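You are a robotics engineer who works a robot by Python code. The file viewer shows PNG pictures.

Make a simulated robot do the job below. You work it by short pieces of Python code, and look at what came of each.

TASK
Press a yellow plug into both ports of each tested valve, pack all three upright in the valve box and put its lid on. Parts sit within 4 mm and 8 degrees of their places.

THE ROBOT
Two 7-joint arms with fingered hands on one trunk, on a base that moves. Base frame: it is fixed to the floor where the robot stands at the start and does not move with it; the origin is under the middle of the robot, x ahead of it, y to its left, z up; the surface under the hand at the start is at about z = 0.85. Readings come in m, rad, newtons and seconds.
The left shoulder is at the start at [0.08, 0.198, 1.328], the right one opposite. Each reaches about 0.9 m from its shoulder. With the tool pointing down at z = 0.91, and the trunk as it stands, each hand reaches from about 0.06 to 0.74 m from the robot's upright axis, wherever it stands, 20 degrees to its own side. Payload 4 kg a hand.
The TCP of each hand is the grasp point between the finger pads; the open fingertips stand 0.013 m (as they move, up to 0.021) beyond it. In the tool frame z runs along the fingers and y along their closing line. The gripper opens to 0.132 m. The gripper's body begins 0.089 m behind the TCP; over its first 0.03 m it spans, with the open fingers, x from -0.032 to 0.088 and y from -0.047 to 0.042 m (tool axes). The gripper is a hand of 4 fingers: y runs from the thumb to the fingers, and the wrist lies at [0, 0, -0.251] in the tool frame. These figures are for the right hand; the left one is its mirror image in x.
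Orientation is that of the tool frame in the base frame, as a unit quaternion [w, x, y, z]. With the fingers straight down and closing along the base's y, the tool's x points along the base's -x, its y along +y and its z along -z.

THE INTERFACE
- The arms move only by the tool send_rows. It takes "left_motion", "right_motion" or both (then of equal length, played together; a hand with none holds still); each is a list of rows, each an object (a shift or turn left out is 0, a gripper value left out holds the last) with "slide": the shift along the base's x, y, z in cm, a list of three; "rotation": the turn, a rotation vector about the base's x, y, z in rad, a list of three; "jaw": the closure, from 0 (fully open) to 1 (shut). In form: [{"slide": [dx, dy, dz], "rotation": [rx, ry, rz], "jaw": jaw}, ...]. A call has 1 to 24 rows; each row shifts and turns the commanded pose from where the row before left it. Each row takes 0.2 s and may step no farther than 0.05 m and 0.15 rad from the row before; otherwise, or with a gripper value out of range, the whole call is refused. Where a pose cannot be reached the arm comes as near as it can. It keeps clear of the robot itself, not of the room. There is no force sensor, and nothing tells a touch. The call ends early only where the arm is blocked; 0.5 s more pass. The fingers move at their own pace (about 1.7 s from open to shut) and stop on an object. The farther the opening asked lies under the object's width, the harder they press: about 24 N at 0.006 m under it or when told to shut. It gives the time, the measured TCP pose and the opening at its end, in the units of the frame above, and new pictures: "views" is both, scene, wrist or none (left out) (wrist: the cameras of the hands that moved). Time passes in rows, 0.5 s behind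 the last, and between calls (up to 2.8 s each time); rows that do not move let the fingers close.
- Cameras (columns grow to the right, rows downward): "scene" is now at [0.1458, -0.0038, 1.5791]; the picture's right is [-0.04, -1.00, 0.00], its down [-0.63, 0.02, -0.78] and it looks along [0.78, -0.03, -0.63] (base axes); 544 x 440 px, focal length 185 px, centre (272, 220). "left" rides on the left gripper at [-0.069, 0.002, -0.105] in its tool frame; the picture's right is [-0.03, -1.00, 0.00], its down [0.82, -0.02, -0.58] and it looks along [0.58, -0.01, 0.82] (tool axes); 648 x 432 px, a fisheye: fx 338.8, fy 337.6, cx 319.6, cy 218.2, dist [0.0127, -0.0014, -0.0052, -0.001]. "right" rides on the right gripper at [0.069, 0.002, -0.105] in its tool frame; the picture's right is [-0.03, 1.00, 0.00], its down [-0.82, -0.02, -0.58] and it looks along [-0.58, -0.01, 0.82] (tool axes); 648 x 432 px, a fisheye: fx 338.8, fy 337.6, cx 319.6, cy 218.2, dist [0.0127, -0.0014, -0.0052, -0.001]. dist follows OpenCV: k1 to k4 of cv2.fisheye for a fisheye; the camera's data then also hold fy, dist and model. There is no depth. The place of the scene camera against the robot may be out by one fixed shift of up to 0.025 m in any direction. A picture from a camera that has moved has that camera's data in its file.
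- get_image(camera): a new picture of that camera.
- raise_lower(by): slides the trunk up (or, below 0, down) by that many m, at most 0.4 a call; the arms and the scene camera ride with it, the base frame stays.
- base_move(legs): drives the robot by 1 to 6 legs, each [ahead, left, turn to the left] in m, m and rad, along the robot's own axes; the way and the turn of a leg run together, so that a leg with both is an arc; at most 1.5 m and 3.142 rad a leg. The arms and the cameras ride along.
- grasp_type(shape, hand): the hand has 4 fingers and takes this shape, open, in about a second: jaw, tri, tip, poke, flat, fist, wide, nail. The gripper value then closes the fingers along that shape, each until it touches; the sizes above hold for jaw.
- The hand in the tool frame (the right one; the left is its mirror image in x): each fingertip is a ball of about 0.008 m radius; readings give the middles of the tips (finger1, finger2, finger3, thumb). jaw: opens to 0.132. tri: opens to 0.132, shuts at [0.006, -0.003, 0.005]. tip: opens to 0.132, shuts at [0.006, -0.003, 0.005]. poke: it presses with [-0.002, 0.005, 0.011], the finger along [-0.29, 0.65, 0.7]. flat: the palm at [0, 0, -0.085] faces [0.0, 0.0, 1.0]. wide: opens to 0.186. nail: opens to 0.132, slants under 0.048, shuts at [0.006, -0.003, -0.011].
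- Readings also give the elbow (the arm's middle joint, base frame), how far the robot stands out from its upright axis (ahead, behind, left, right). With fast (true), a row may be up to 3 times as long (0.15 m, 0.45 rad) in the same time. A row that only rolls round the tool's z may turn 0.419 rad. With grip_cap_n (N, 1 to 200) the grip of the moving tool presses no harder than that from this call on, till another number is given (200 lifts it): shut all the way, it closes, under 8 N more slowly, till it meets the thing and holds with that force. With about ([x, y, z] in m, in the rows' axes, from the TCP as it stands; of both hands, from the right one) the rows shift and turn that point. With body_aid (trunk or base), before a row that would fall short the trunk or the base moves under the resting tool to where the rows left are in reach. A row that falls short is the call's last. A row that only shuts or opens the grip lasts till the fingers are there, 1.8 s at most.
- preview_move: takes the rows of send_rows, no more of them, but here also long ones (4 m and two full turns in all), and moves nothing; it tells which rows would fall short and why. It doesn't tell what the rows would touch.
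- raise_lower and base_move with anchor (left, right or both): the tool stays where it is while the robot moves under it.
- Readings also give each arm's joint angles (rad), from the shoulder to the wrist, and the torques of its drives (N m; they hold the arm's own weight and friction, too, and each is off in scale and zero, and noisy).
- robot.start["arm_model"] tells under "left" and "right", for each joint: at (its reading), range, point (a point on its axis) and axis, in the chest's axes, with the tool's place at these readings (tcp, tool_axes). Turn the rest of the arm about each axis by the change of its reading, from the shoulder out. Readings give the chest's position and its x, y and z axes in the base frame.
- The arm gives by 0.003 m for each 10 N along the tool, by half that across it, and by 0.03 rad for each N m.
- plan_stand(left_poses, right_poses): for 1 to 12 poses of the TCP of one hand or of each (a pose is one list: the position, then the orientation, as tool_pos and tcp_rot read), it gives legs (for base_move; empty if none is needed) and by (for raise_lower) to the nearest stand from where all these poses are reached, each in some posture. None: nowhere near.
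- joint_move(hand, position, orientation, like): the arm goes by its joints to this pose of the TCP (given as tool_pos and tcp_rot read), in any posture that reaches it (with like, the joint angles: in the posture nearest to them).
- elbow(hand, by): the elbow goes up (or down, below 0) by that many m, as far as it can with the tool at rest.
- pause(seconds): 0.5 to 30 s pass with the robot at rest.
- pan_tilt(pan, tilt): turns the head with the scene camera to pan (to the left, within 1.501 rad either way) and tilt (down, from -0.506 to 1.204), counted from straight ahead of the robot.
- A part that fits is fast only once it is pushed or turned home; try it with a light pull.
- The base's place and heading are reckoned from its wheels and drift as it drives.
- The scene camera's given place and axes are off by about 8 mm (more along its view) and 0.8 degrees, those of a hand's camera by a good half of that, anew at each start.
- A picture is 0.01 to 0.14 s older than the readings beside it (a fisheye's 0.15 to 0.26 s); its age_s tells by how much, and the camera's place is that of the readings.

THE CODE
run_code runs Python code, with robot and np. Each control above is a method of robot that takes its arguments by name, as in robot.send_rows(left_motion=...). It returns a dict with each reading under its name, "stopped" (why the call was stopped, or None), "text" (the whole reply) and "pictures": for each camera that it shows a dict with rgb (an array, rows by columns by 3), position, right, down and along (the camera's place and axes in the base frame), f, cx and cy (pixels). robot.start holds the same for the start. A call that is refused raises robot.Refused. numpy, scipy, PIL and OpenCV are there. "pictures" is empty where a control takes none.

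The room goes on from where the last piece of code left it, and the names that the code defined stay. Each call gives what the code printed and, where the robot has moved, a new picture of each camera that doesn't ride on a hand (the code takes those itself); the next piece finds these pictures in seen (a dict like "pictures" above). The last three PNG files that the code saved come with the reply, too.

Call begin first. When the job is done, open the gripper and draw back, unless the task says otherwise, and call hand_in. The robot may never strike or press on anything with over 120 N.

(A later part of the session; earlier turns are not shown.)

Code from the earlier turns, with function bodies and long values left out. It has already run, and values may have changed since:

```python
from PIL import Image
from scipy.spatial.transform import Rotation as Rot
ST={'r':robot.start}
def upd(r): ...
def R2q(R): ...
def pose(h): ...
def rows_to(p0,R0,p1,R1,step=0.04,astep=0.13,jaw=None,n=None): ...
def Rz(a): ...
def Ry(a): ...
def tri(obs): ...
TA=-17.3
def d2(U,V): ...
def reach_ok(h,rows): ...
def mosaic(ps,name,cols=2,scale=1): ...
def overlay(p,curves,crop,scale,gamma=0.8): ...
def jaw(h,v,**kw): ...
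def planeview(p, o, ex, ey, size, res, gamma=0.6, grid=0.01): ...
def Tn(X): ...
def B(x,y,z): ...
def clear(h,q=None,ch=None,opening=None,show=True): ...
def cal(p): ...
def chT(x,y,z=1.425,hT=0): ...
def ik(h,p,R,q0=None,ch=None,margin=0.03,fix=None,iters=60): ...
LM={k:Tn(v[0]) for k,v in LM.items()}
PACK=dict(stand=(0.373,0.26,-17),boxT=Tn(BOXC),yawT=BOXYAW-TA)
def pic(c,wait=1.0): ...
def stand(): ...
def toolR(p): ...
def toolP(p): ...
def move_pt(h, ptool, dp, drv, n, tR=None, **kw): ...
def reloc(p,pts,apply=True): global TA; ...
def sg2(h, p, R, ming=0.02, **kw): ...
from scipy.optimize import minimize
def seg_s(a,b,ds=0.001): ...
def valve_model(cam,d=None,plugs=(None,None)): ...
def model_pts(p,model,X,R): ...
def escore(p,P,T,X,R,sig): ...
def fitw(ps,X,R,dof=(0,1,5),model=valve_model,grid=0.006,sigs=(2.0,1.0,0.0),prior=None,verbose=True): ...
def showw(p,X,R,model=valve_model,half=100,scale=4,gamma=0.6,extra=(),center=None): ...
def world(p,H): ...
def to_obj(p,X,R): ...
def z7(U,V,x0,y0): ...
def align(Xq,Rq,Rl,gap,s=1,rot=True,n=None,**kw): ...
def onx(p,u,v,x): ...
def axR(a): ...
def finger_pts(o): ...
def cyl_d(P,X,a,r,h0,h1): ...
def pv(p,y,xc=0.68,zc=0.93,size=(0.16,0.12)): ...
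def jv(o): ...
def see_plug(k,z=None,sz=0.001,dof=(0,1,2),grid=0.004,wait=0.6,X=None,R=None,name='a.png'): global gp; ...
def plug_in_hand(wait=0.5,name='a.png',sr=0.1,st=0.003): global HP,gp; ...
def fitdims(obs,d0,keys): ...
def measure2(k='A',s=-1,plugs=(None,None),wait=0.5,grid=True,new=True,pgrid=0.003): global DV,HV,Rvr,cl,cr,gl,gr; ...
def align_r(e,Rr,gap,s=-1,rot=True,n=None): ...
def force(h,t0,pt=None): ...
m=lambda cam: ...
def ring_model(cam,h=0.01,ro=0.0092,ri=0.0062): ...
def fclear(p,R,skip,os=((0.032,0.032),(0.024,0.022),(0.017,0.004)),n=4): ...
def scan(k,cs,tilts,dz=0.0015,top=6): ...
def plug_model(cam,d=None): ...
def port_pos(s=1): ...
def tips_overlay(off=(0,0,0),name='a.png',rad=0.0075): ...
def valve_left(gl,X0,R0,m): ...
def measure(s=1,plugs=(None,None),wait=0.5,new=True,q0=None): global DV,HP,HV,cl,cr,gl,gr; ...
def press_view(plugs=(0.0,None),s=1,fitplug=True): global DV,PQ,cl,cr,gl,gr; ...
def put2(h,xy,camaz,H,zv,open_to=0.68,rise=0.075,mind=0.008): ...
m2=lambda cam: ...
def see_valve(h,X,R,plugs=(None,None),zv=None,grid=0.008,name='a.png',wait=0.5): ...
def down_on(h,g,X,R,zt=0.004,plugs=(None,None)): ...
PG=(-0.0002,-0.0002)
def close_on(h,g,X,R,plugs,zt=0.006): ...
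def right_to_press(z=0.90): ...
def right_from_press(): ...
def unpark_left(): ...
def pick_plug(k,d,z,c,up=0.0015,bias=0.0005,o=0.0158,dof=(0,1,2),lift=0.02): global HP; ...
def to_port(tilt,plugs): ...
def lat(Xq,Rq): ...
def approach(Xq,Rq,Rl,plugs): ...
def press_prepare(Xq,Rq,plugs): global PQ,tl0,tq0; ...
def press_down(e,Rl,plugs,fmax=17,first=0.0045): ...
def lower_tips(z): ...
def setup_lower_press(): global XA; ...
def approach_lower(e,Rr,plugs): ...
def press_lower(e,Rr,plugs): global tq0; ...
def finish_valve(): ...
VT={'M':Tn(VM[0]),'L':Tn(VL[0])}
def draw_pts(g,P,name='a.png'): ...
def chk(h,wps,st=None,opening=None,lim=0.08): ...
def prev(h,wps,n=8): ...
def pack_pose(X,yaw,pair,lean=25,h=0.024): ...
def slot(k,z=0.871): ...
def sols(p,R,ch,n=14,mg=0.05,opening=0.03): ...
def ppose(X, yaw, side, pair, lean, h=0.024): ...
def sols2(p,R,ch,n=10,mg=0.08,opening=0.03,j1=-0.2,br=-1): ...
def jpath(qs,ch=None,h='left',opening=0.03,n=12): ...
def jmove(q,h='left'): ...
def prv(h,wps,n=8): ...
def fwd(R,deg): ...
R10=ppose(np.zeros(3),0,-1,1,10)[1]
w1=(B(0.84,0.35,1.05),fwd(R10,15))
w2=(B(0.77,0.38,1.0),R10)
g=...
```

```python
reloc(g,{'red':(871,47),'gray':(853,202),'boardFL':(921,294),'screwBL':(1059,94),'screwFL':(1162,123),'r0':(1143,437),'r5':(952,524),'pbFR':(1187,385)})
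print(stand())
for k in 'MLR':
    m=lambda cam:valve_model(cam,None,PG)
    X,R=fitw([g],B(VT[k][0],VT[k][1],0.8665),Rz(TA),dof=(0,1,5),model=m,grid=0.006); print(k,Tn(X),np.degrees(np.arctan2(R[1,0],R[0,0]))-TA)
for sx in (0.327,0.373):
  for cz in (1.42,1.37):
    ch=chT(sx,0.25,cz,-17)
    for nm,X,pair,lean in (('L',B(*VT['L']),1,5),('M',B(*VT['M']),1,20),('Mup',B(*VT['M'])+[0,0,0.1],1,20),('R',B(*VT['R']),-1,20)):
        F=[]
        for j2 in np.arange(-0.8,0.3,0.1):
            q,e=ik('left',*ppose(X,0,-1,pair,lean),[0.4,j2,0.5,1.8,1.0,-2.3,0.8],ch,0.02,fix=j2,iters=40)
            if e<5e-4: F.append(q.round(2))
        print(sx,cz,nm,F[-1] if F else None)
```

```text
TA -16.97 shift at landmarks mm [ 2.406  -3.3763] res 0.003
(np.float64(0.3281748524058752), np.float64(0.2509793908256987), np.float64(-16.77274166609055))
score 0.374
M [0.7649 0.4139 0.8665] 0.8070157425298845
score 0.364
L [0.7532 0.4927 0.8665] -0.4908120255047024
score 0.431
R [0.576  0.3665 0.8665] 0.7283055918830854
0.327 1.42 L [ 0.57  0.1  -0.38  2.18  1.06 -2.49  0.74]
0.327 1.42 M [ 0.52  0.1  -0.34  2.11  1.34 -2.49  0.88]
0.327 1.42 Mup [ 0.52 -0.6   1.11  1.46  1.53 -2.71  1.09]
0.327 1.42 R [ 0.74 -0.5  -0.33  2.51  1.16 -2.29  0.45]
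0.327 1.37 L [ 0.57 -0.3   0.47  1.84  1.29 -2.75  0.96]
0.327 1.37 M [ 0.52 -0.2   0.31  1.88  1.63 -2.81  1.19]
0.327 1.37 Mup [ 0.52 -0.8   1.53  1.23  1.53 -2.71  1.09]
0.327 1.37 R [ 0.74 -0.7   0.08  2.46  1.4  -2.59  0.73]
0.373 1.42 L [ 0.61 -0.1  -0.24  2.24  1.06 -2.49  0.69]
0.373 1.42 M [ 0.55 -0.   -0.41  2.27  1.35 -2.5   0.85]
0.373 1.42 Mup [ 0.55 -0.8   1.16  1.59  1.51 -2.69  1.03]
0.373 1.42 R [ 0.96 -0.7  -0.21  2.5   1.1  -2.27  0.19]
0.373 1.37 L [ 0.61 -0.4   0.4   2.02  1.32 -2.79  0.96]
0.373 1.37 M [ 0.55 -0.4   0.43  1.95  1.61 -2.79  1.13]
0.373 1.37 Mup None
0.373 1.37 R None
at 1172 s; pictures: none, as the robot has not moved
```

```python
def fam(p,R,ch,j1=0.0,mg=0.04,opening=0.03):
    F=[]
    for j2 in np.arange(-0.8,1.5,0.05):
        q,e=ik('left',p,R,[j1,j2,0.4,1.9-j2*1.1,0.9,-2.0,0.9],ch,mg,fix=j2,iters=30)
        if e<5e-4:
            c=clear('left',q,ch,opening,False); F.append((q.round(2),c['sheet1'],c['fence'][0]))
    return F
for sx,sy in ((0.328,0.251),(0.35,0.255),(0.37,0.26)):
  for cz in (1.42,1.38,1.34):
    ch=chT(sx,sy,cz,-17); s=''
    for nm,X,pair,lean in (('left',slot(1),1,5),('mid',slot(0),1,22),('right',slot(-1),-1,22)):
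        F=fam(*ppose(X,-3.4,-1,pair,lean),ch,-0.3); s+=' | %s %d'%(nm,len(F))+(' j2 %.2f..%.2f sheet %.3f..%.3f'%(F[0][0][1],F[-1][0][1],min(f[1][0] for f in F),max(f[1][0] for f in F)) if F else '')
    print(sx,cz,s)
```

```text
0.328 1.42  | left 0 | mid 0 | right 0
0.328 1.38  | left 6 j2 0.95..1.45 sheet 0.073..0.140 | mid 6 j2 0.85..1.10 sheet 0.073..0.079 | right 2 j2 1.15..1.20 sheet 0.097..0.100
0.328 1.34  | left 6 j2 0.85..1.10 sheet 0.054..0.058 | mid 7 j2 0.75..1.05 sheet 0.060..0.066 | right 5 j2 0.90..1.10 sheet 0.055..0.058
0.35 1.42  | left 7 j2 0.85..1.35 sheet 0.092..0.154 | mid 5 j2 0.80..1.00 sheet 0.091..0.097 | right 0
0.35 1.38  | left 6 j2 0.75..1.00 sheet 0.066..0.073 | mid 7 j2 0.65..0.95 sheet 0.071..0.086 | right 6 j2 0.80..1.05 sheet 0.068..0.077
0.35 1.34  | left 7 j2 0.70..1.00 sheet 0.059..0.061 | mid 8 j2 0.60..0.95 sheet 0.068..0.071 | right 7 j2 0.70..1.00 sheet 0.059..0.064
0.37 1.42  | left 6 j2 0.70..0.95 sheet 0.084..0.096 | mid 6 j2 0.65..0.90 sheet 0.087..0.095 | right 5 j2 0.80..1.00 sheet 0.090..0.099
0.37 1.38  | left 8 j2 0.60..0.95 sheet 0.069..0.083 | mid 8 j2 0.55..0.90 sheet 0.076..0.083 | right 7 j2 0.65..0.95 sheet 0.070..0.080
0.37 1.34  | left 9 j2 0.55..0.95 sheet 0.067..0.075 | mid 9 j2 0.50..0.90 sheet 0.076..0.078 | right 8 j2 0.60..0.95 sheet 0.067..0.068
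at 1172 s; pictures: none, as the robot has not moved
```

```python
R20=ppose(np.zeros(3),-3.4,-1,1,20)[1]
r=sg2('left',B(0.92,0.33,1.0),R10,step=0.015,mind=0.035); print(ST['r']['left_joint angles'])
if r is not None and not r.get('stopped'):
    p0=pose('left')[0]; r=upd(robot.raise_lower(by=-0.075,anchor='left')); print(r['chest position'],(pose('left')[0]-p0)*1000,r['left_joint angles'],r['t']); clear('left'); clear('right')
    chk('left',[(B(0.955,0.20,0.99),R20),(B(0.965,0.06,0.975),R20)]); print(prv('left',[(B(0.955,0.20,0.99),R20),(B(0.965,0.06,0.975),R20)]))
```

```text
left at [0.979  0.0474 0.9993] err mm [-2.612  -0.7973 -0.7   ] ang 0.3 open 0.0391 t 1174.9
left {}
[0.201, -0.054, 1.103, 0.792, 1.018, -2.295, 0.976]
[0.3917, 0.1421, 1.3721] [-0.8  1.3  0.8] [0.202, -0.054, 1.225, 0.766, 1.147, -2.471, 1.117] 1178.0
left {}
right {}
[0.955 0.2   0.99 ] [ 0.04  0.26  0.93  0.65  1.12 -2.19  1.04] 0.0 {'orange': (0.078, 'finger'), 'wall': (0.07, 'wrist')}
[0.965 0.06  0.975] [-0.19  0.63  0.57  0.48  0.91 -1.87  1.04] 0.0 {'wall': (0.06, 'wrist')}
True
at 1178 s; pictures: scene
```

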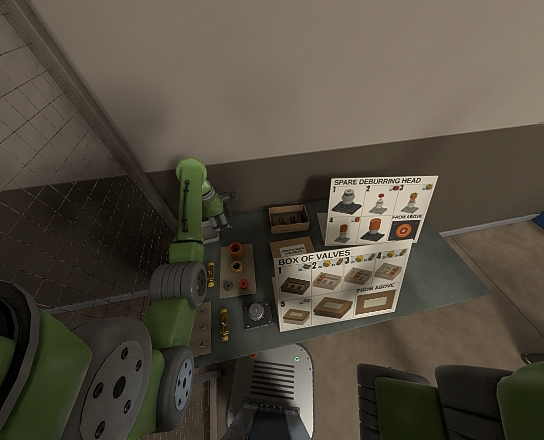

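```python
r=sg2('left',B(0.955,0.20,0.99),R20,step=0.02,mind=0.035); jaw('left',jv(0.08))
BX=[]
for y,z in ((0.13,0.975),(0.07,0.965),(0.01,0.975)):
    r=sg2('left',B(0.963,y,z),R20,step=0.02,mind=0.035)
    if r is None: break
    print(ST['r']['left_joint angles'],ST['r']['chest position'][2]); BX.append(cal(pic('left',0.6)))
for g,nm in zip(BX,('a.png','b.png','c.png')): Image.fromarray(overlay(g,[],(0,0,648,432),2,0.55)).save(nm)
```

```text
left at [ 0.9768 -0.0869  0.9916] err mm [-0.3343 -0.5427  1.6   ] ang 0.2 open 0.0391 t 1180.0
left {'wall': (0.072, 'wrist')}
left jaw 0.3939393939393939 open 0.0794 [[-0.0179, 0.0484, 0.0058], [0.0179, 0.0476, 0.0051], [0.0185, -0.0474, 0.0055], [-0.018, -0.0485, 0.006]]
left at [ 0.9629 -0.1555  0.9752] err mm [-1.4495  0.1433  0.2   ] ang 0.19 open 0.0801 t 1182.3
left {'wall': (0.065, 'finger')}
[-0.082, 0.405, 0.798, 0.553, 0.995, -2.005, 1.021] 1.3732
left at [ 0.9492 -0.2122  0.9633] err mm [ 2.3672  0.8294 -1.7   ] ang 0.19 open 0.0801 t 1184.3
left {'wall': (0.061, 'finger')}
[-0.176, 0.578, 0.628, 0.478, 0.911, -1.868, 1.016] 1.3679
left at [ 0.9276 -0.2704  0.9746] err mm [-1.7161  0.0155 -0.4   ] ang 0.32 open 0.0801 t 1186.8
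left {'wall': (0.064, 'wrist')}
[-0.269, 0.789, 0.463, 0.374, 0.852, -1.751, 1.03] 1.3679
at 1187 s; pictures: scene, a.png, b.png, c.png
```

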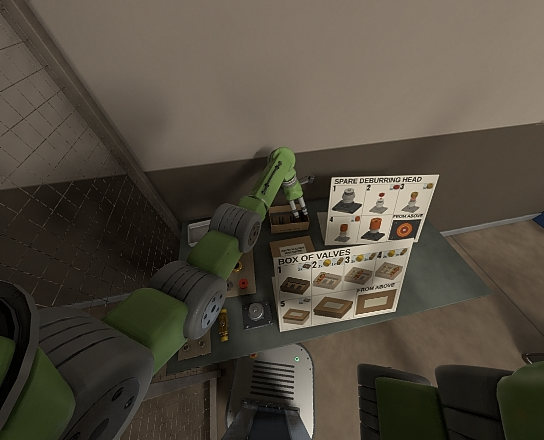

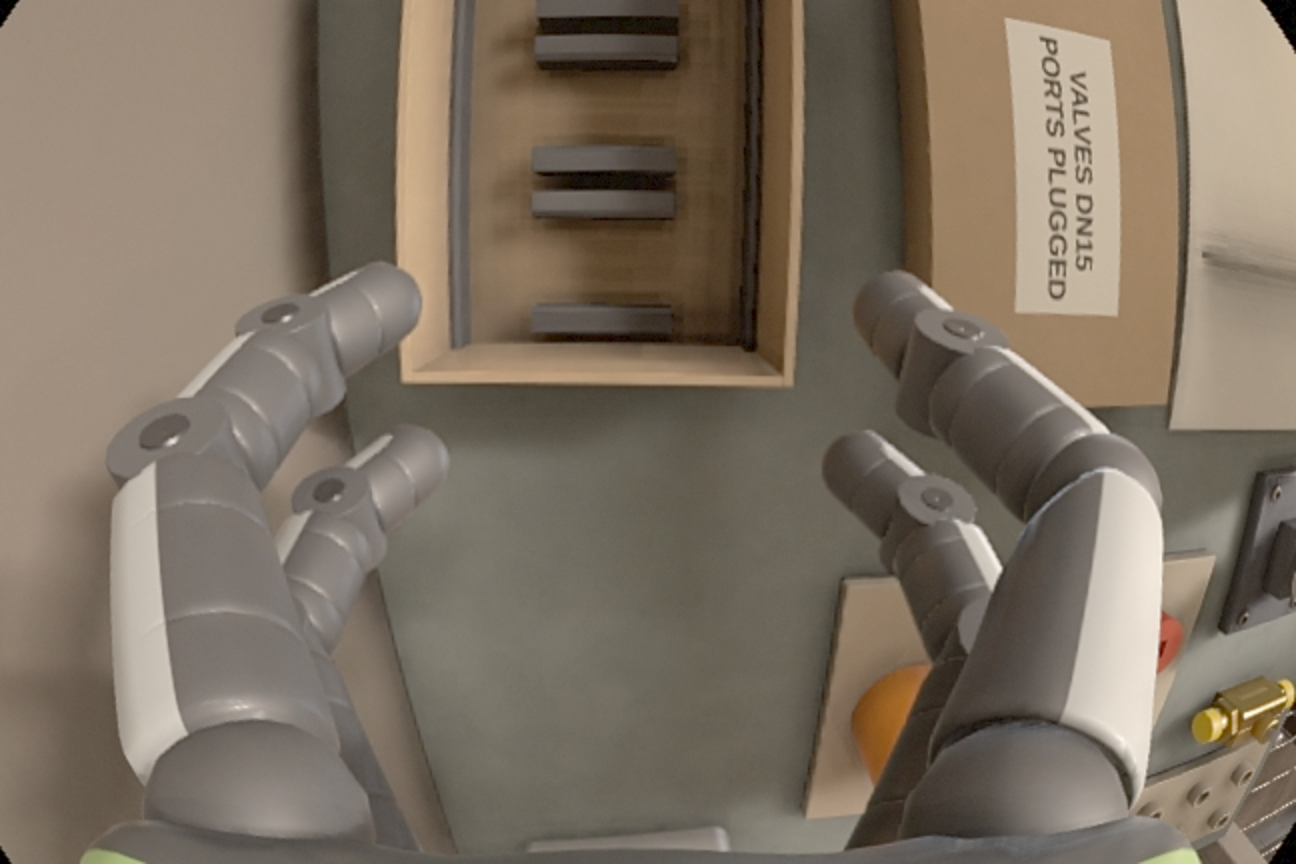

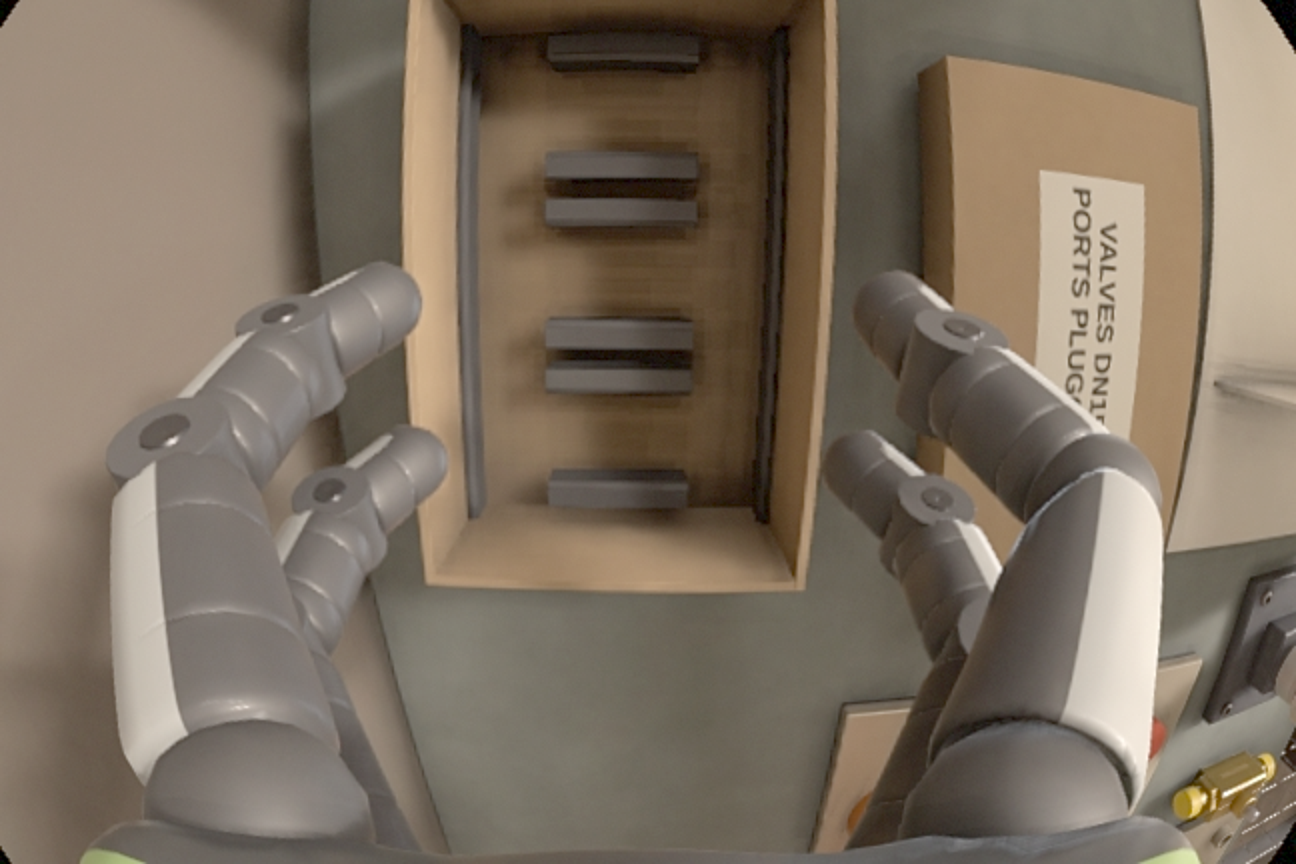

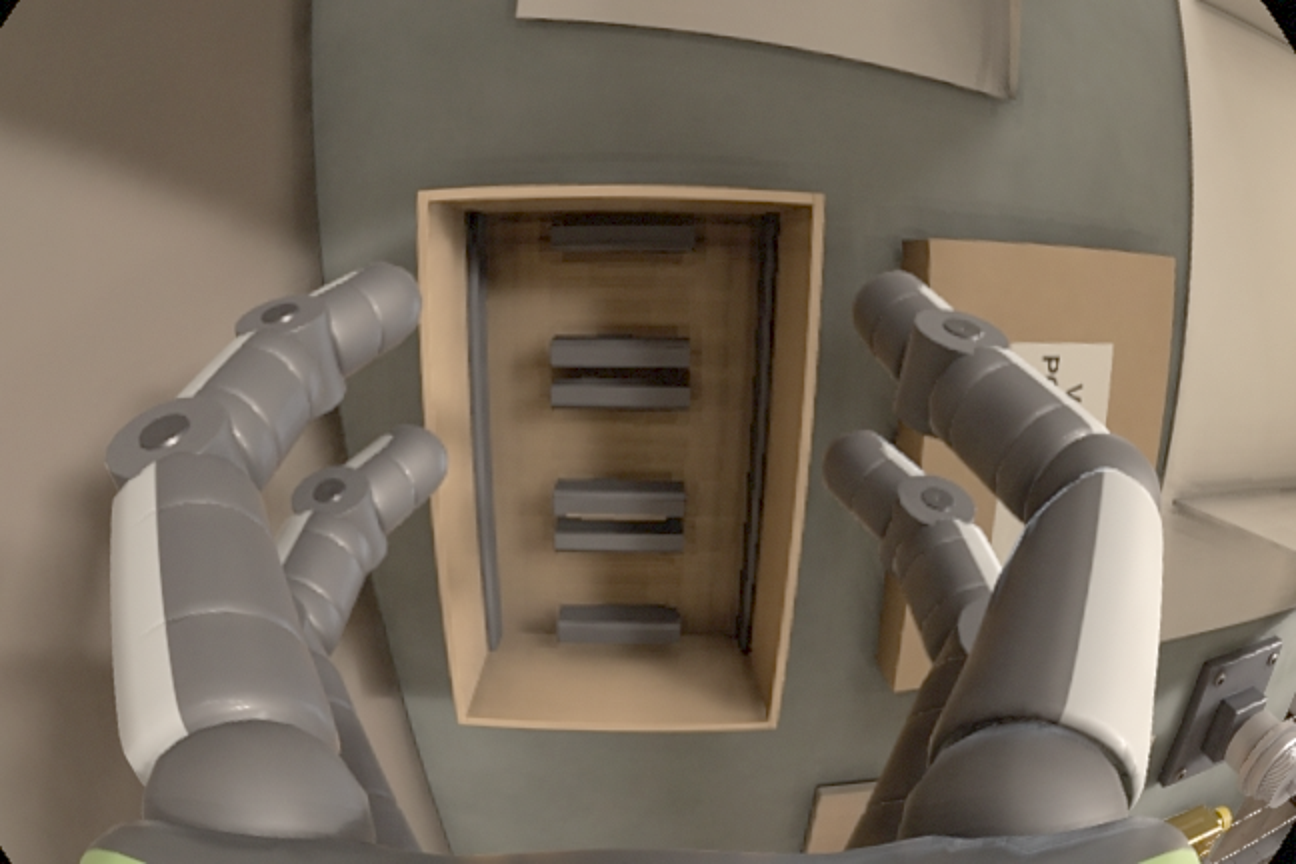

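```python
def t2(*obs):
    r=tri([(BX[i],*d2(u,v)) for i,u,v in obs]); return r
for nm,obs in dict(farL=((0,403,382),(1,426,584),(2,459,723)),nearL=((0,793,386),(1,804,589),(2,776,727)),lidFarR=((1,947,56),(2,929,239)),lidNearR=((1,1198,108),(2,1175,259)),lidBotFarR=((1,919,72),(2,903,240)),
    rib1=((0,533,147),(1,546,319),(2,555,480)),rib1b=((0,676,147),(1,692,320),(2,685,482))).items():
    r=t2(*obs); X=r[0] if isinstance(r,tuple) else r; print(nm,Tn(X).round(4),r[1] if isinstance(r,tuple) else '')
```

```text
farL [1.0306 0.1351 0.9083] [array([-0.2, -0.4]), array([-0.1,  1.1]), array([ 0.2, -0.6])]
nearL [0.9179 0.141  0.9085] [array([-0.3, -0.6]), array([-0.5,  1.3]), array([ 0.7, -0.6])]
lidFarR [ 0.8608 -0.0242  0.8759] [array([-0.6, -0.1]), array([0.6, 0.1])]
lidNearR [ 0.7445 -0.024   0.8779] [array([-0.3, -0.1]), array([0.3, 0.1])]
lidBotFarR [ 0.8611 -0.0241  0.8527] [array([-0.5, -0.1]), array([0.5, 0.1])]
rib1 [0.9952 0.0628 0.8551] [array([0.7, 0.2]), array([-0.5, -0.5]), array([-0.3,  0.3])]
rib1b [0.9459 0.0654 0.8557] [array([-0.1,  0.1]), array([-0.3, -0.3]), array([0.3, 0.1])]
at 1187 s; pictures: none, as the robot has not moved
```

```python
BD=dict(hx=0.0562,hy=0.0885,w=0.003,H=0.056)
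def rect_s(hx,hy,z,c=(0,0),ds=0.002):
    C=[(c[0]-hx,c[1]-hy,z),(c[0]+hx,c[1]-hy,z),(c[0]+hx,c[1]+hy,z),(c[0]-hx,c[1]+hy,z)]
    S=[seg_s(C[i],C[(i+1)%4],ds) for i in range(4)]; return np.vstack([s[0] for s in S]),np.vstack([s[1] for s in S])
def rim_model(cam,d=None):
    d=d or BD; P,T=rect_s(d['hx'],d['hy'],d['H']); return P,T,[]
BXX=B(0.9686,0.0497,0.8523); BXR=Rz(TA-3.0)
def fitdim(ps,model,D,keys,X,R,dof=(0,1,5),sig=0.7):
    keys=list(keys); dof=list(dof); sc=np.array([.001]*3+[.01]*3)[dof]; n=len(dof)
    def ap(x):
        d=dict(D); 
        for k,v in zip(keys,x[n:]): d[k]=D[k]+v*0.001
        e=np.zeros(6); e[dof]=x[:n]*sc; return d,X+e[:3],Rot.from_rotvec(e[3:]).as_matrix()@R
    def f(x):
        d,Xx,Rr=ap(x); return -sum(escore(p,*model_pts(p,lambda cam:model(cam,d),Xx,Rr),Xx,Rr,sig) for p in ps)/len(ps)
    s=minimize(f,np.zeros(n+len(keys)),method='Powell',options=dict(xtol=0.02,ftol=1e-4)); print('score',round(-s.fun,3)); return ap(s.x)
d_,BXX,BXR=fitdim(BX,rim_model,BD,('hx','hy','H'),BXX,BXR,sig=1.0); print({k:round(v,4) for k,v in d_.items()},Tn(BXX),np.degrees(np.arctan2(BXR[1,0],BXR[0,0]))-TA); BD.update(d_)
BF=[fitw([g],BXX,BXR,dof=(0,1,5),model=rim_model,grid=0,sigs=(0.7,0.0)) for g in BX]
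for X,R in BF: print(Tn(X),np.degrees(np.arctan2(R[1,0],R[0,0]))-TA)
X,R=BF[1]; Image.fromarray(planeview(BX[1],X+[0,0,0.003],-R[:,1],-R[:,0],(0.19,0.125),0.00015,0.45,0.01)).save('a.png')
X,R=BF[2]; Image.fromarray(planeview(BX[2],X+[0,0,0.003],-R[:,1],-R[:,0],(0.19,0.125),0.00015,0.45,0.01)).save('b.png')
```

```text
score 0.407
{'hx': np.float64(0.0567), 'hy': np.float64(0.0887), 'w': 0.003, 'H': np.float64(0.0559)} [0.9694 0.0498 0.8523] -3.169876514191916
score 0.403
score 0.448
score 0.627
[0.9696 0.05   0.8523] -3.0767354014066655
[0.9691 0.0489 0.8523] -3.214169508084037
[0.9698 0.0499 0.8523] -3.2284471954703378
at 1187 s; pictures: a.png, b.png
```

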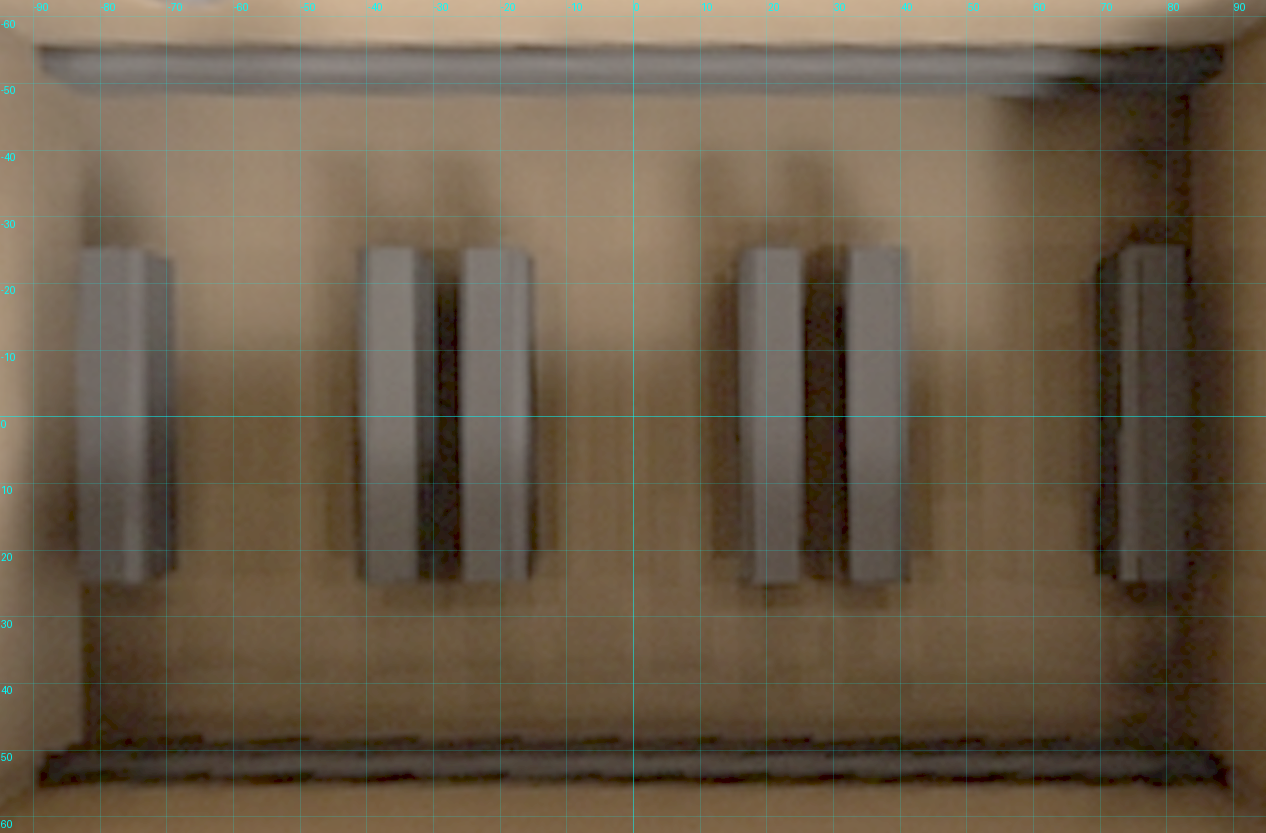

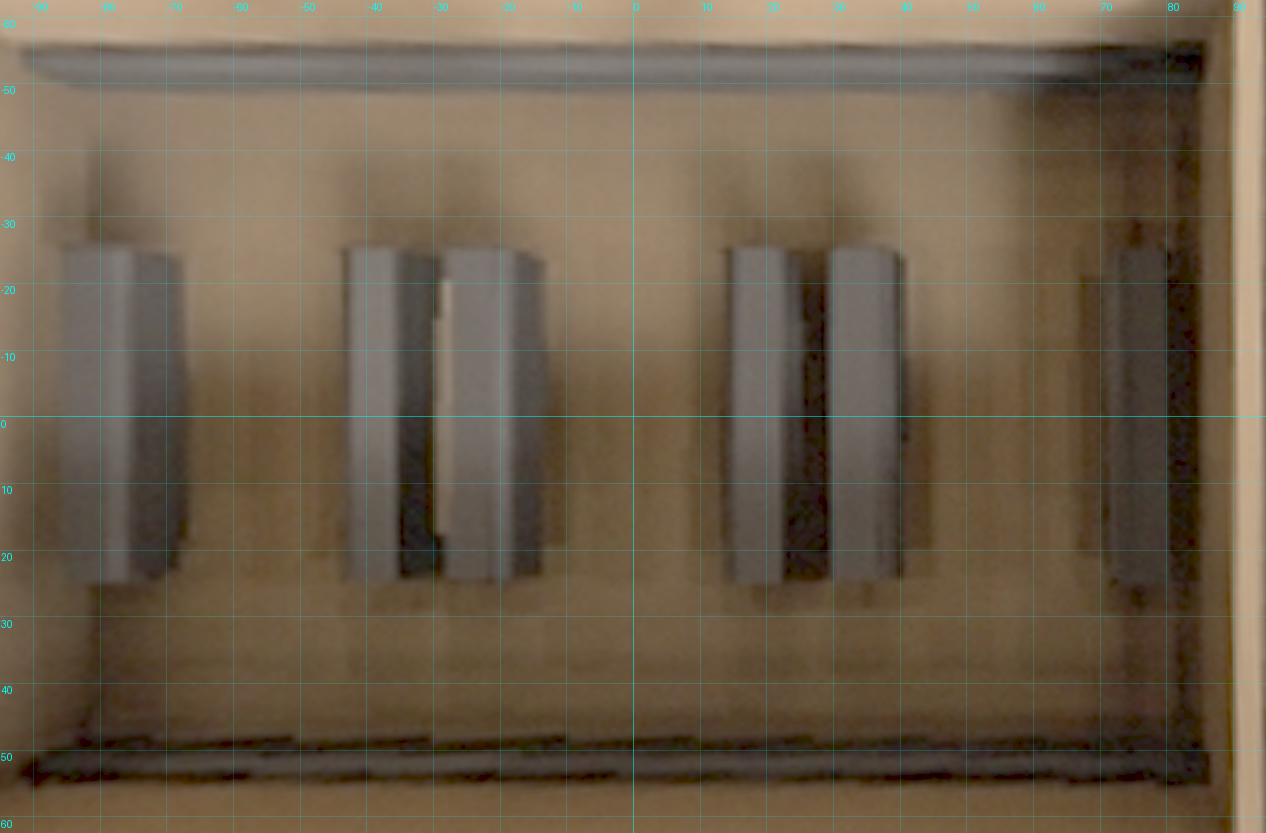

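```python
BD=dict(hx=0.0567,hy=0.0887,w=0.003,H=0.0572,pitch=0.055,a=0.0152,b=0.0243,hr=0.0145,c=0.002,hl=0.024,ra=0.049,hq=0.0145)
def boxv2(x0,x1,y0,y1,z0,z1): return np.array([[x,y,z] for x in (x0,x1) for y in (y0,y1) for z in (z0,z1)])
OCC=[]
def box_model(cam,d=None,occ=True):
    d=d or BD; S=[rect_s(d['hx'],d['hy'],d['H'])]; parts=[]
    for k in (-1,0,1):
        for s in (-1,1):
            y0=k*d['pitch']; ya,yb=y0+s*d['a'],y0+s*d['b']
            S+=[seg_s([-d['hl'],yb,d['hr']],[d['hl'],yb,d['hr']],0.002)]
            if (cam[1]-ya)*s<0: S+=[seg_s([-d['hl'],ya,0],[d['hl'],ya,0],0.002)]
            S+=[seg_s([-d['hl'],ya,d['hr']-d['c']],[d['hl'],ya,d['hr']-d['c']],0.002)]
            for t in (-1,1): S+=[seg_s([t*d['hl'],ya+s*d['c'],d['hr']],[t*d['hl'],yb,d['hr']],0.001)]
            parts.append(boxv2(-d['hl'],d['hl'],ya,yb,0,d['hr']-d['c']))
    ix,iy=d['hx']-d['w'],d['hy']-d['w']
    for t in (-1,1):
        S+=[seg_s([t*d['ra'],-iy,0],[t*d['ra'],iy,0],0.002),seg_s([t*ix,-iy,d['hq']],[t*ix,iy,d['hq']],0.002)]
        parts+=[boxv2(t*ix,t*d['hx'],-d['hy'],d['hy'],0,d['H']),boxv2(-d['hx'],d['hx'],t*iy,t*d['hy'],0,d['H'])]
    return np.vstack([s[0] for s in S]),np.vstack([s[1] for s in S]),(parts+OCC if occ else [])
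def fitdim2(ps,poses,model,D,keys,sig=0.5):
    keys=list(keys); 
    def ap(x):
        d=dict(D)
        for k,v in zip(keys,x): d[k]=D[k]+v*0.001
        return d
    def f(x):
        d=ap(x); return -sum(escore(p,*model(R.T@(p['position']-X),d,False)[:2],X,R,sig) for p,(X,R) in zip(ps,poses))/len(ps)+2e-4*np.sum(np.square(x))
    s=minimize(f,np.zeros(len(keys)),method='Nelder-Mead',options=dict(initial_simplex=np.vstack([np.zeros(len(keys)),0.5*np.eye(len(keys))]),xatol=0.02,fatol=1e-5,maxfev=1500)); print('score',round(-s.fun,3)); return ap(s.x)
BF=[(np.r_[X[:2],0.851],R) for X,R in BF]
for it in range(2):
    BF=[fitw([g],X,R,dof=(0,1,5),model=box_model,grid=0,sigs=(0.7,0.0),verbose=False) for g,(X,R) in zip(BX,BF)]
    BD=fitdim2(BX,BF,box_model,BD,('hx','hy','H','pitch','a','b','hr','hl','ra','hq')); print({k:round(float(v)*1000,1) for k,v in BD.items()})
for X,R in BF: print(Tn(X),np.degrees(np.arctan2(R[1,0],R[0,0]))-TA)
mosaic([showw(BX[1],*BF[1],box_model,160,4,0.5)],'a.png',1); mosaic([showw(BX[2],*BF[2],box_model,160,4,0.5)],'b.png',1)
```

```text
score 0.402
{'hx': 56.5, 'hy': 88.8, 'w': 3.0, 'H': 57.7, 'pitch': 55.1, 'a': 15.7, 'b': 24.1, 'hr': 14.4, 'c': 2.0, 'hl': 23.8, 'ra': 49.1, 'hq': 13.9}
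score 0.403
{'hx': 56.4, 'hy': 88.7, 'w': 3.0, 'H': 57.9, 'pitch': 55.0, 'a': 15.7, 'b': 24.1, 'hr': 14.6, 'c': 2.0, 'hl': 23.8, 'ra': 49.1, 'hq': 13.9}
[0.9696 0.0497 0.851 ] -3.098585485275102
[0.9691 0.0486 0.851 ] -3.19846527998914
[0.9699 0.0498 0.851 ] -3.2488562955552247
at 1187 s; pictures: a.png, b.png
```

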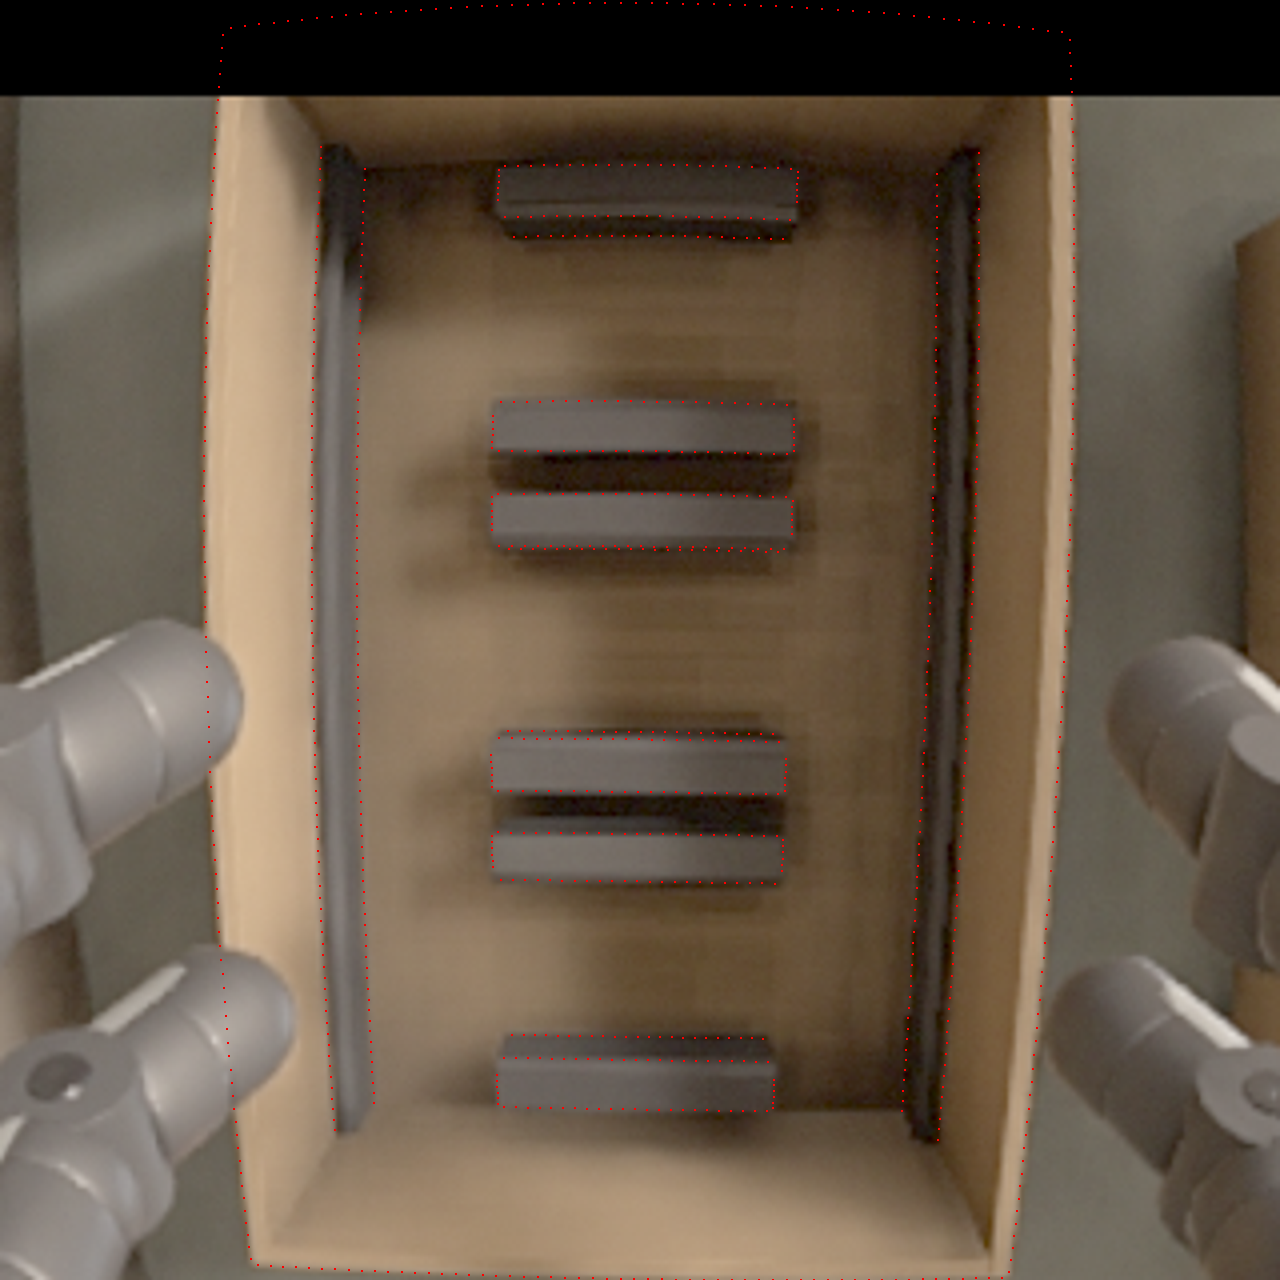

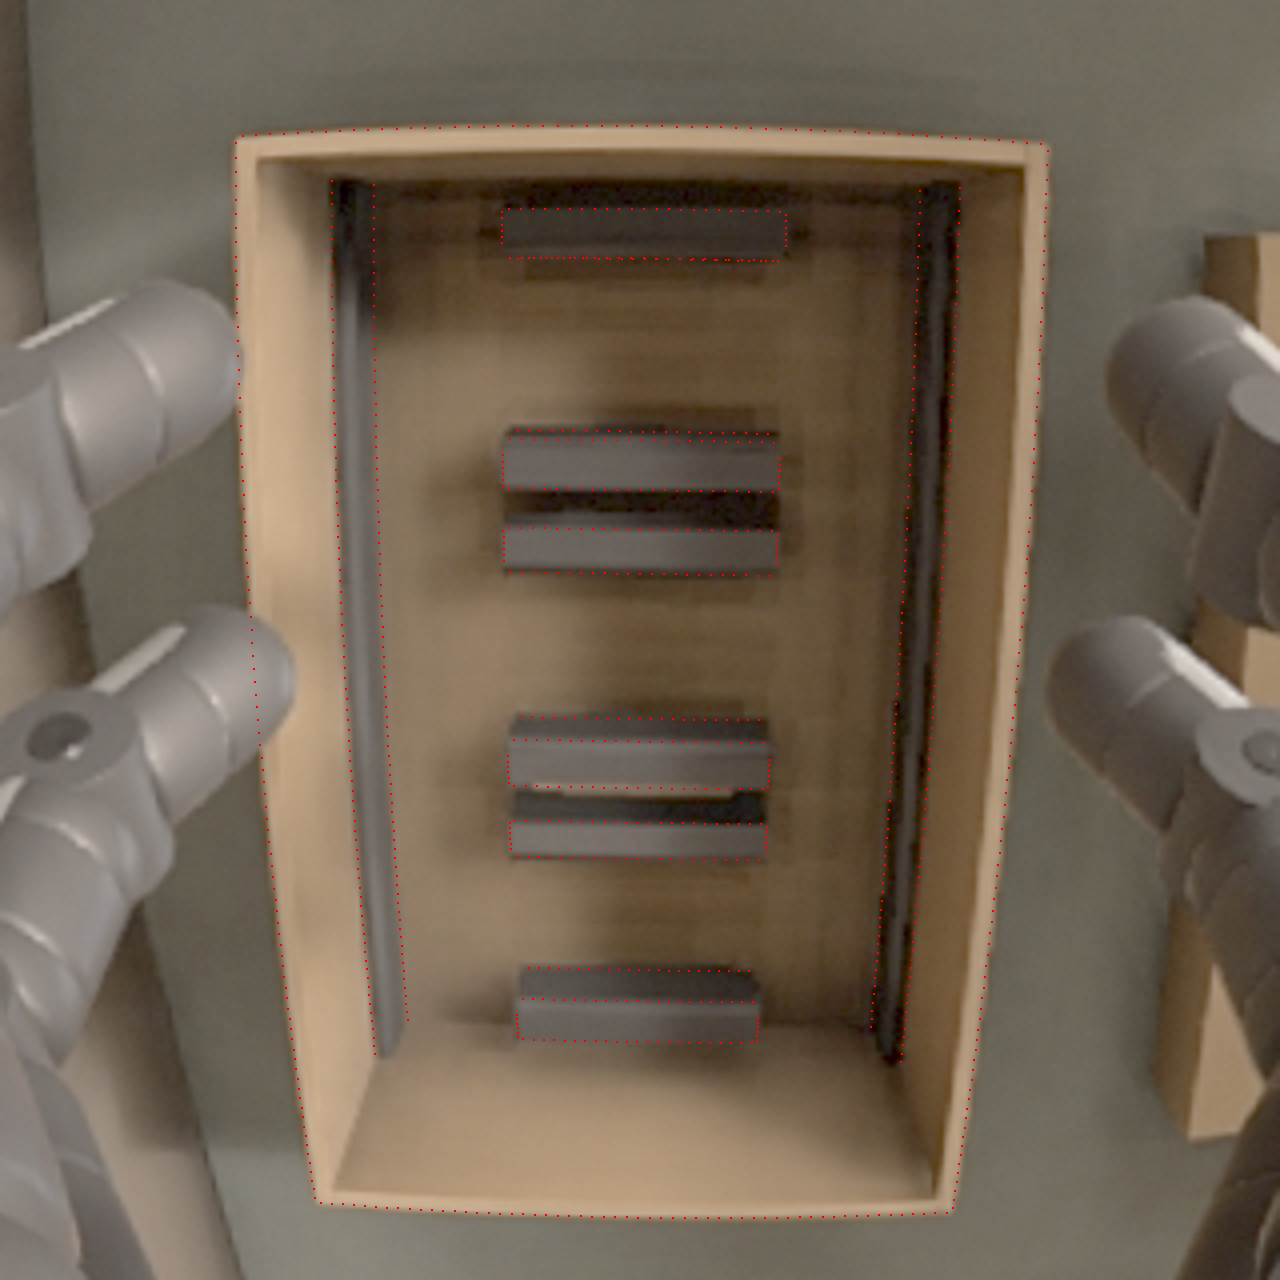

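```python
PACK['boxT']=np.array([0.9695,0.0494,0.851]); PACK['yawT']=-3.2
def slot(k,dz=0.0):
    c=PACK['boxT']; return B(*(c[:2]+Rz(PACK['yawT'])[:2,:2]@[0,BD['pitch']*k]),c[2]+0.0155+dz)
def trunk(z,anchor='left'):
    by=z-ST['r']['chest position'][2]; p0=pose('left')[0]; r=upd(robot.raise_lower(by=float(by),anchor=anchor)); print('chest',r['chest position'][2],'tool moved',((pose('left')[0]-p0)*1000).round(1),r['left_joint angles'],r['t']); return r
jaw('left',jv(0.034))
r=sg2('left',B(0.955,0.20,0.98),R20,step=0.025,mind=0.035)
r=sg2('left',B(0.92,0.36,0.98),R10,step=0.025,mind=0.035)
trunk(1.44)
wL=ppose(B(*VT['L'])+[0,0,0.05],0,-1,1,5)
chk('left',[wL]); print(prv('left',[wL,ppose(B(*VT['L']),0,-1,1,5)]))
```

```text
left jaw 0.7424242424242424 open 0.0334 [[-0.018, 0.0236, 0.0052], [0.0185, 0.0243, 0.0051], [0.0181, -0.0233, 0.0053], [-0.018, -0.0242, 0.0048]]
left at [ 0.9773 -0.0873  0.9818] err mm [ 0.1657 -0.9427  1.8   ] ang 0.31 open 0.0337 t 1190.9
left {'wall': (0.072, 'wrist')}
left at [0.9902 0.078  0.9783] err mm [-0.1703  1.1096 -1.7   ] ang 0.42 open 0.0337 t 1193.3
left {'orange': (0.071, 'finger')}
chest 1.4178 tool moved [ 0.7 -0.1  0. ] [0.276, -0.063, 1.141, 0.681, 0.956, -2.194, 0.829] 1195.5
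[0.754 0.475 0.946] [ 0.57 -0.77  1.31  1.24  0.89 -2.25  0.55] 0.0 {'orange': (0.064, 'finger'), 'fence': (0.033, 'wrist')}
True
at 1196 s; pictures: scene
```

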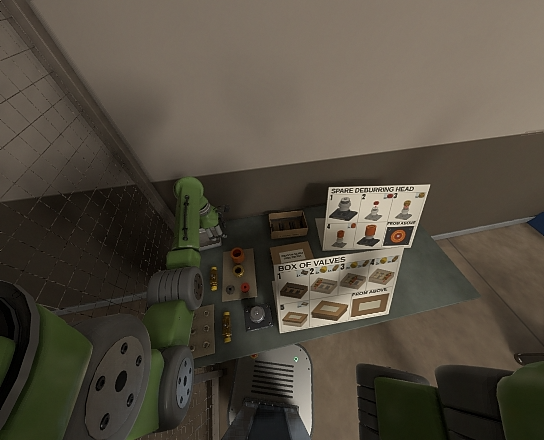

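```python
R5=wL[1]
r=sg2('left',B(0.85,0.43,0.955),R5,step=0.015,mind=0.025); print(ST['r']['left_joint angles'],ST['r']['left_elbow'],ST['r']['chest position'][2])
r=upd(robot.elbow(hand='left',by=-0.06)); print(r['left_joint angles'],r['left_elbow'],r['chest position'][2],r['t']); clear('left')
chk('left',[wL])
```

```text
left at [0.9438 0.1638 0.9554] err mm [-0.0561 -0.477   0.4   ] ang 0.42 open 0.0337 t 1197.5
left {'fence': (0.077, 'wrist')}
[0.391, -0.405, 1.251, 0.911, 0.864, -2.194, 0.689] [0.6482, 0.247, 1.1885] 1.4236
[0.389, -0.372, 1.194, 1.014, 0.951, -2.328, 0.785] [0.6502, 0.2491, 1.1591] 1.4049 1198.5
left {'fence': (0.077, 'wrist')}
[0.754 0.475 0.946] [ 0.56 -0.73  1.24  1.32  0.97 -2.36  0.64] 0.0 {'fence': (0.033, 'wrist')}
at 1199 s; pictures: scene
```

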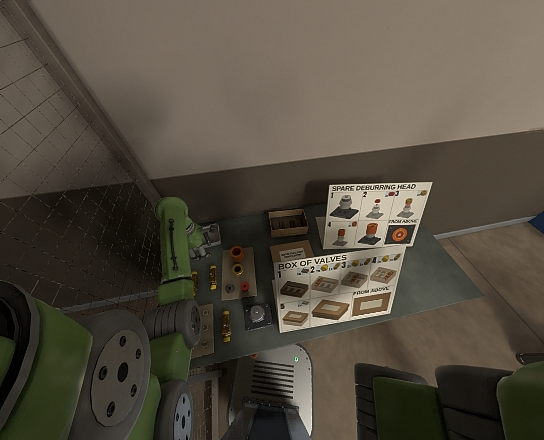

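```python
trunk(1.45)
def famq(p,R,ch=None,mg=0.06,j1=0.3):
    F=[]
    for j2 in np.arange(-0.9,1.5,0.05):
        q,e=ik('left',p,R,[j1,j2,0.4,1.9-j2*0.8,0.9,-2.2,0.9],ch,mg,fix=j2,iters=40)
        if e<3e-4 and q[5]<0: F.append(q)
    return F
F=famq(*pose('left')); 
for q in F[::3]: print(q.round(2))
print(); 
for q in famq(*wL)[::2]: print(q.round(2))
```

```text
chest 1.4277 tool moved [1.4 0.7 0.2] [0.389, -0.365, 1.148, 0.997, 0.89, -2.238, 0.721] 1199.6
[ 0.39 -0.45  1.42  0.7   0.78 -2.06  0.61]
[ 0.39 -0.3   1.02  1.1   0.94 -2.3   0.77]
[ 0.39 -0.15  0.7   1.36  1.06 -2.48  0.9 ]
[ 0.39  0.    0.4   1.58  1.17 -2.61  1.01]
[ 0.39  0.15  0.1   1.76  1.26 -2.71  1.1 ]
[ 0.39  0.3  -0.2   1.92  1.29 -2.75  1.14]

[ 0.57 -0.9   1.56  0.97  0.77 -2.04  0.41]
[ 0.57 -0.8   1.36  1.15  0.84 -2.16  0.49]
[ 0.57 -0.7   1.18  1.31  0.91 -2.27  0.57]
[ 0.57 -0.6   1.    1.45  0.99 -2.38  0.65]
[ 0.57 -0.5   0.82  1.58  1.06 -2.48  0.73]
[ 0.57 -0.4   0.64  1.7   1.14 -2.58  0.81]
[ 0.57 -0.3   0.46  1.82  1.22 -2.68  0.89]
[ 0.57 -0.2   0.28  1.94  1.3  -2.77  0.98]
at 1200 s; pictures: scene
```

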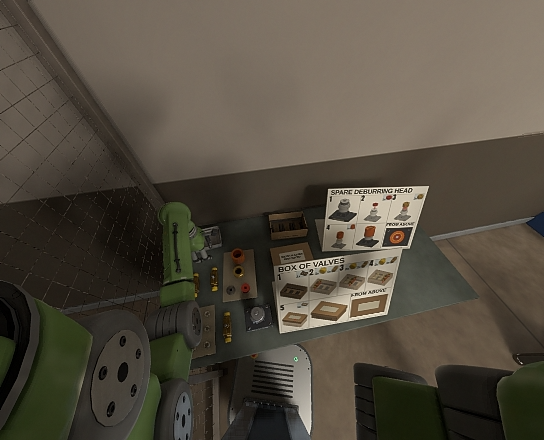

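```python
q=[f for f in F if abs(f[1]-0.05)<0.01][0]; p,R=pose('left'); jpath([ST['r']['left_joint angles'],q])
r=upd(robot.joint_move(hand='left',position=[float(x) for x in p],orientation=[float(x) for x in R2q(R)],like=[float(x) for x in q])); print(r['left_joint angles'],r['chest position'][2],((pose('left')[0]-p)*1000).round(1))
wL=ppose(B(*VT['L'])+[0,0,0.04],0,-1,1,5)
r=sg2('left',*wL,step=0.008,mind=0.02); print(ST['r']['left_joint angles'],ST['r']['chest position'][2])
g,X,R=see_valve('left',B(*VT['L']),Rz(TA),PG,zv=0.8665)
```

```text
[0.851 0.43  0.955] z [ 0.   -0.09 -1.  ] cam [-0.   -1.    0.09] dev 0.006 sink 0.006 {'orange': (0.077, 'finger'), 'ring': (0.1, 'finger'), 'fence': (0.078, 'wrist')}
[0.389, -0.33, 1.094, 1.096, 0.983, -2.374, 0.82] 1.4097 [-0.9 -0.4  1.1]
left at [0.8642 0.2357 0.9345] err mm [-1.2871  0.156  -1.7213] ang 0.23 open 0.0337 t 1204.9
left {'fence': (0.032, 'wrist')}
[0.569, -0.674, 1.129, 1.36, 0.949, -2.335, 0.609] 1.4126
score 0.312
valve T [0.7535 0.4948 0.8658] az -0.1 in tool [25.1 -0.7 67.7]
at 1205 s; pictures: scene, a.png
```

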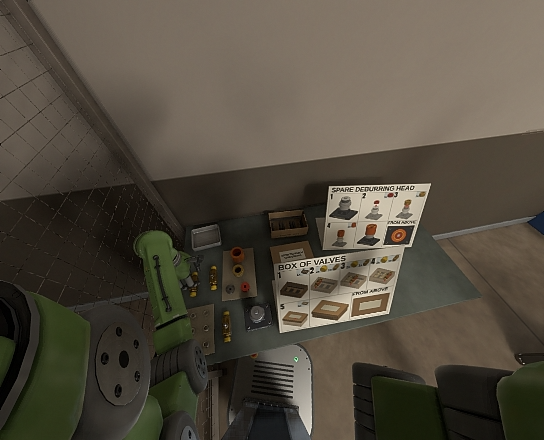

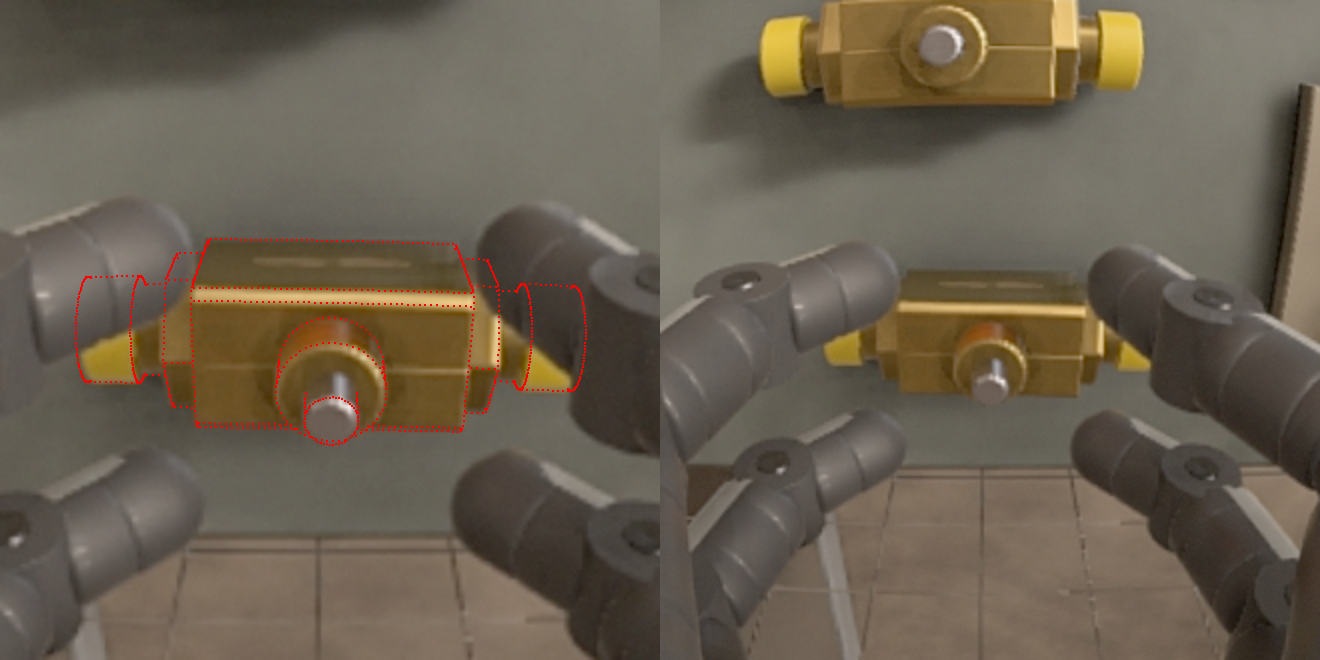

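```python
def bon(g,X,R,pair,h=0.0245):
    tip=toolP(g)+toolR(g)@[pair*0.018,0,0.005]; d=X+R[:,2]*h-tip
    y=toolR(g)[:,1]; ax=R[:,0]*np.sign(R[:,0]@y); dyaw=np.arctan2(np.cross(y,ax)[2],y@ax)
    print('target-tip mm (T)',(Rz(-TA)@d*1000).round(1),'yaw err',np.degrees(dyaw).round(1),'closing tilt',np.degrees(np.arcsin(y[2])).round(1)); return d,dyaw
d,dy=bon(g,X,R,1)
move_pt('left',[0.018,0,0.005],d+[0,0,0.012],[0,0,dy],6)
g,X,R=see_valve('left',X,R,PG,zv=0.8660,grid=0.003); d,dy=bon(g,X,R,1); print(ST['r']['left_joint angles'])
```

```text
target-tip mm (T) [ -0.9   1.7 -38.6] yaw err -0.1 closing tilt -0.2
score 0.319
valve T [0.7532 0.4961 0.8639] az -0.4 in tool [22.9 -0.3 43.2]
target-tip mm (T) [ -0.5   1.6 -14. ] yaw err -0.2 closing tilt -0.2
[0.572, -0.635, 1.044, 1.351, 0.883, -2.236, 0.536]
at 1207 s; pictures: scene, a.png
```

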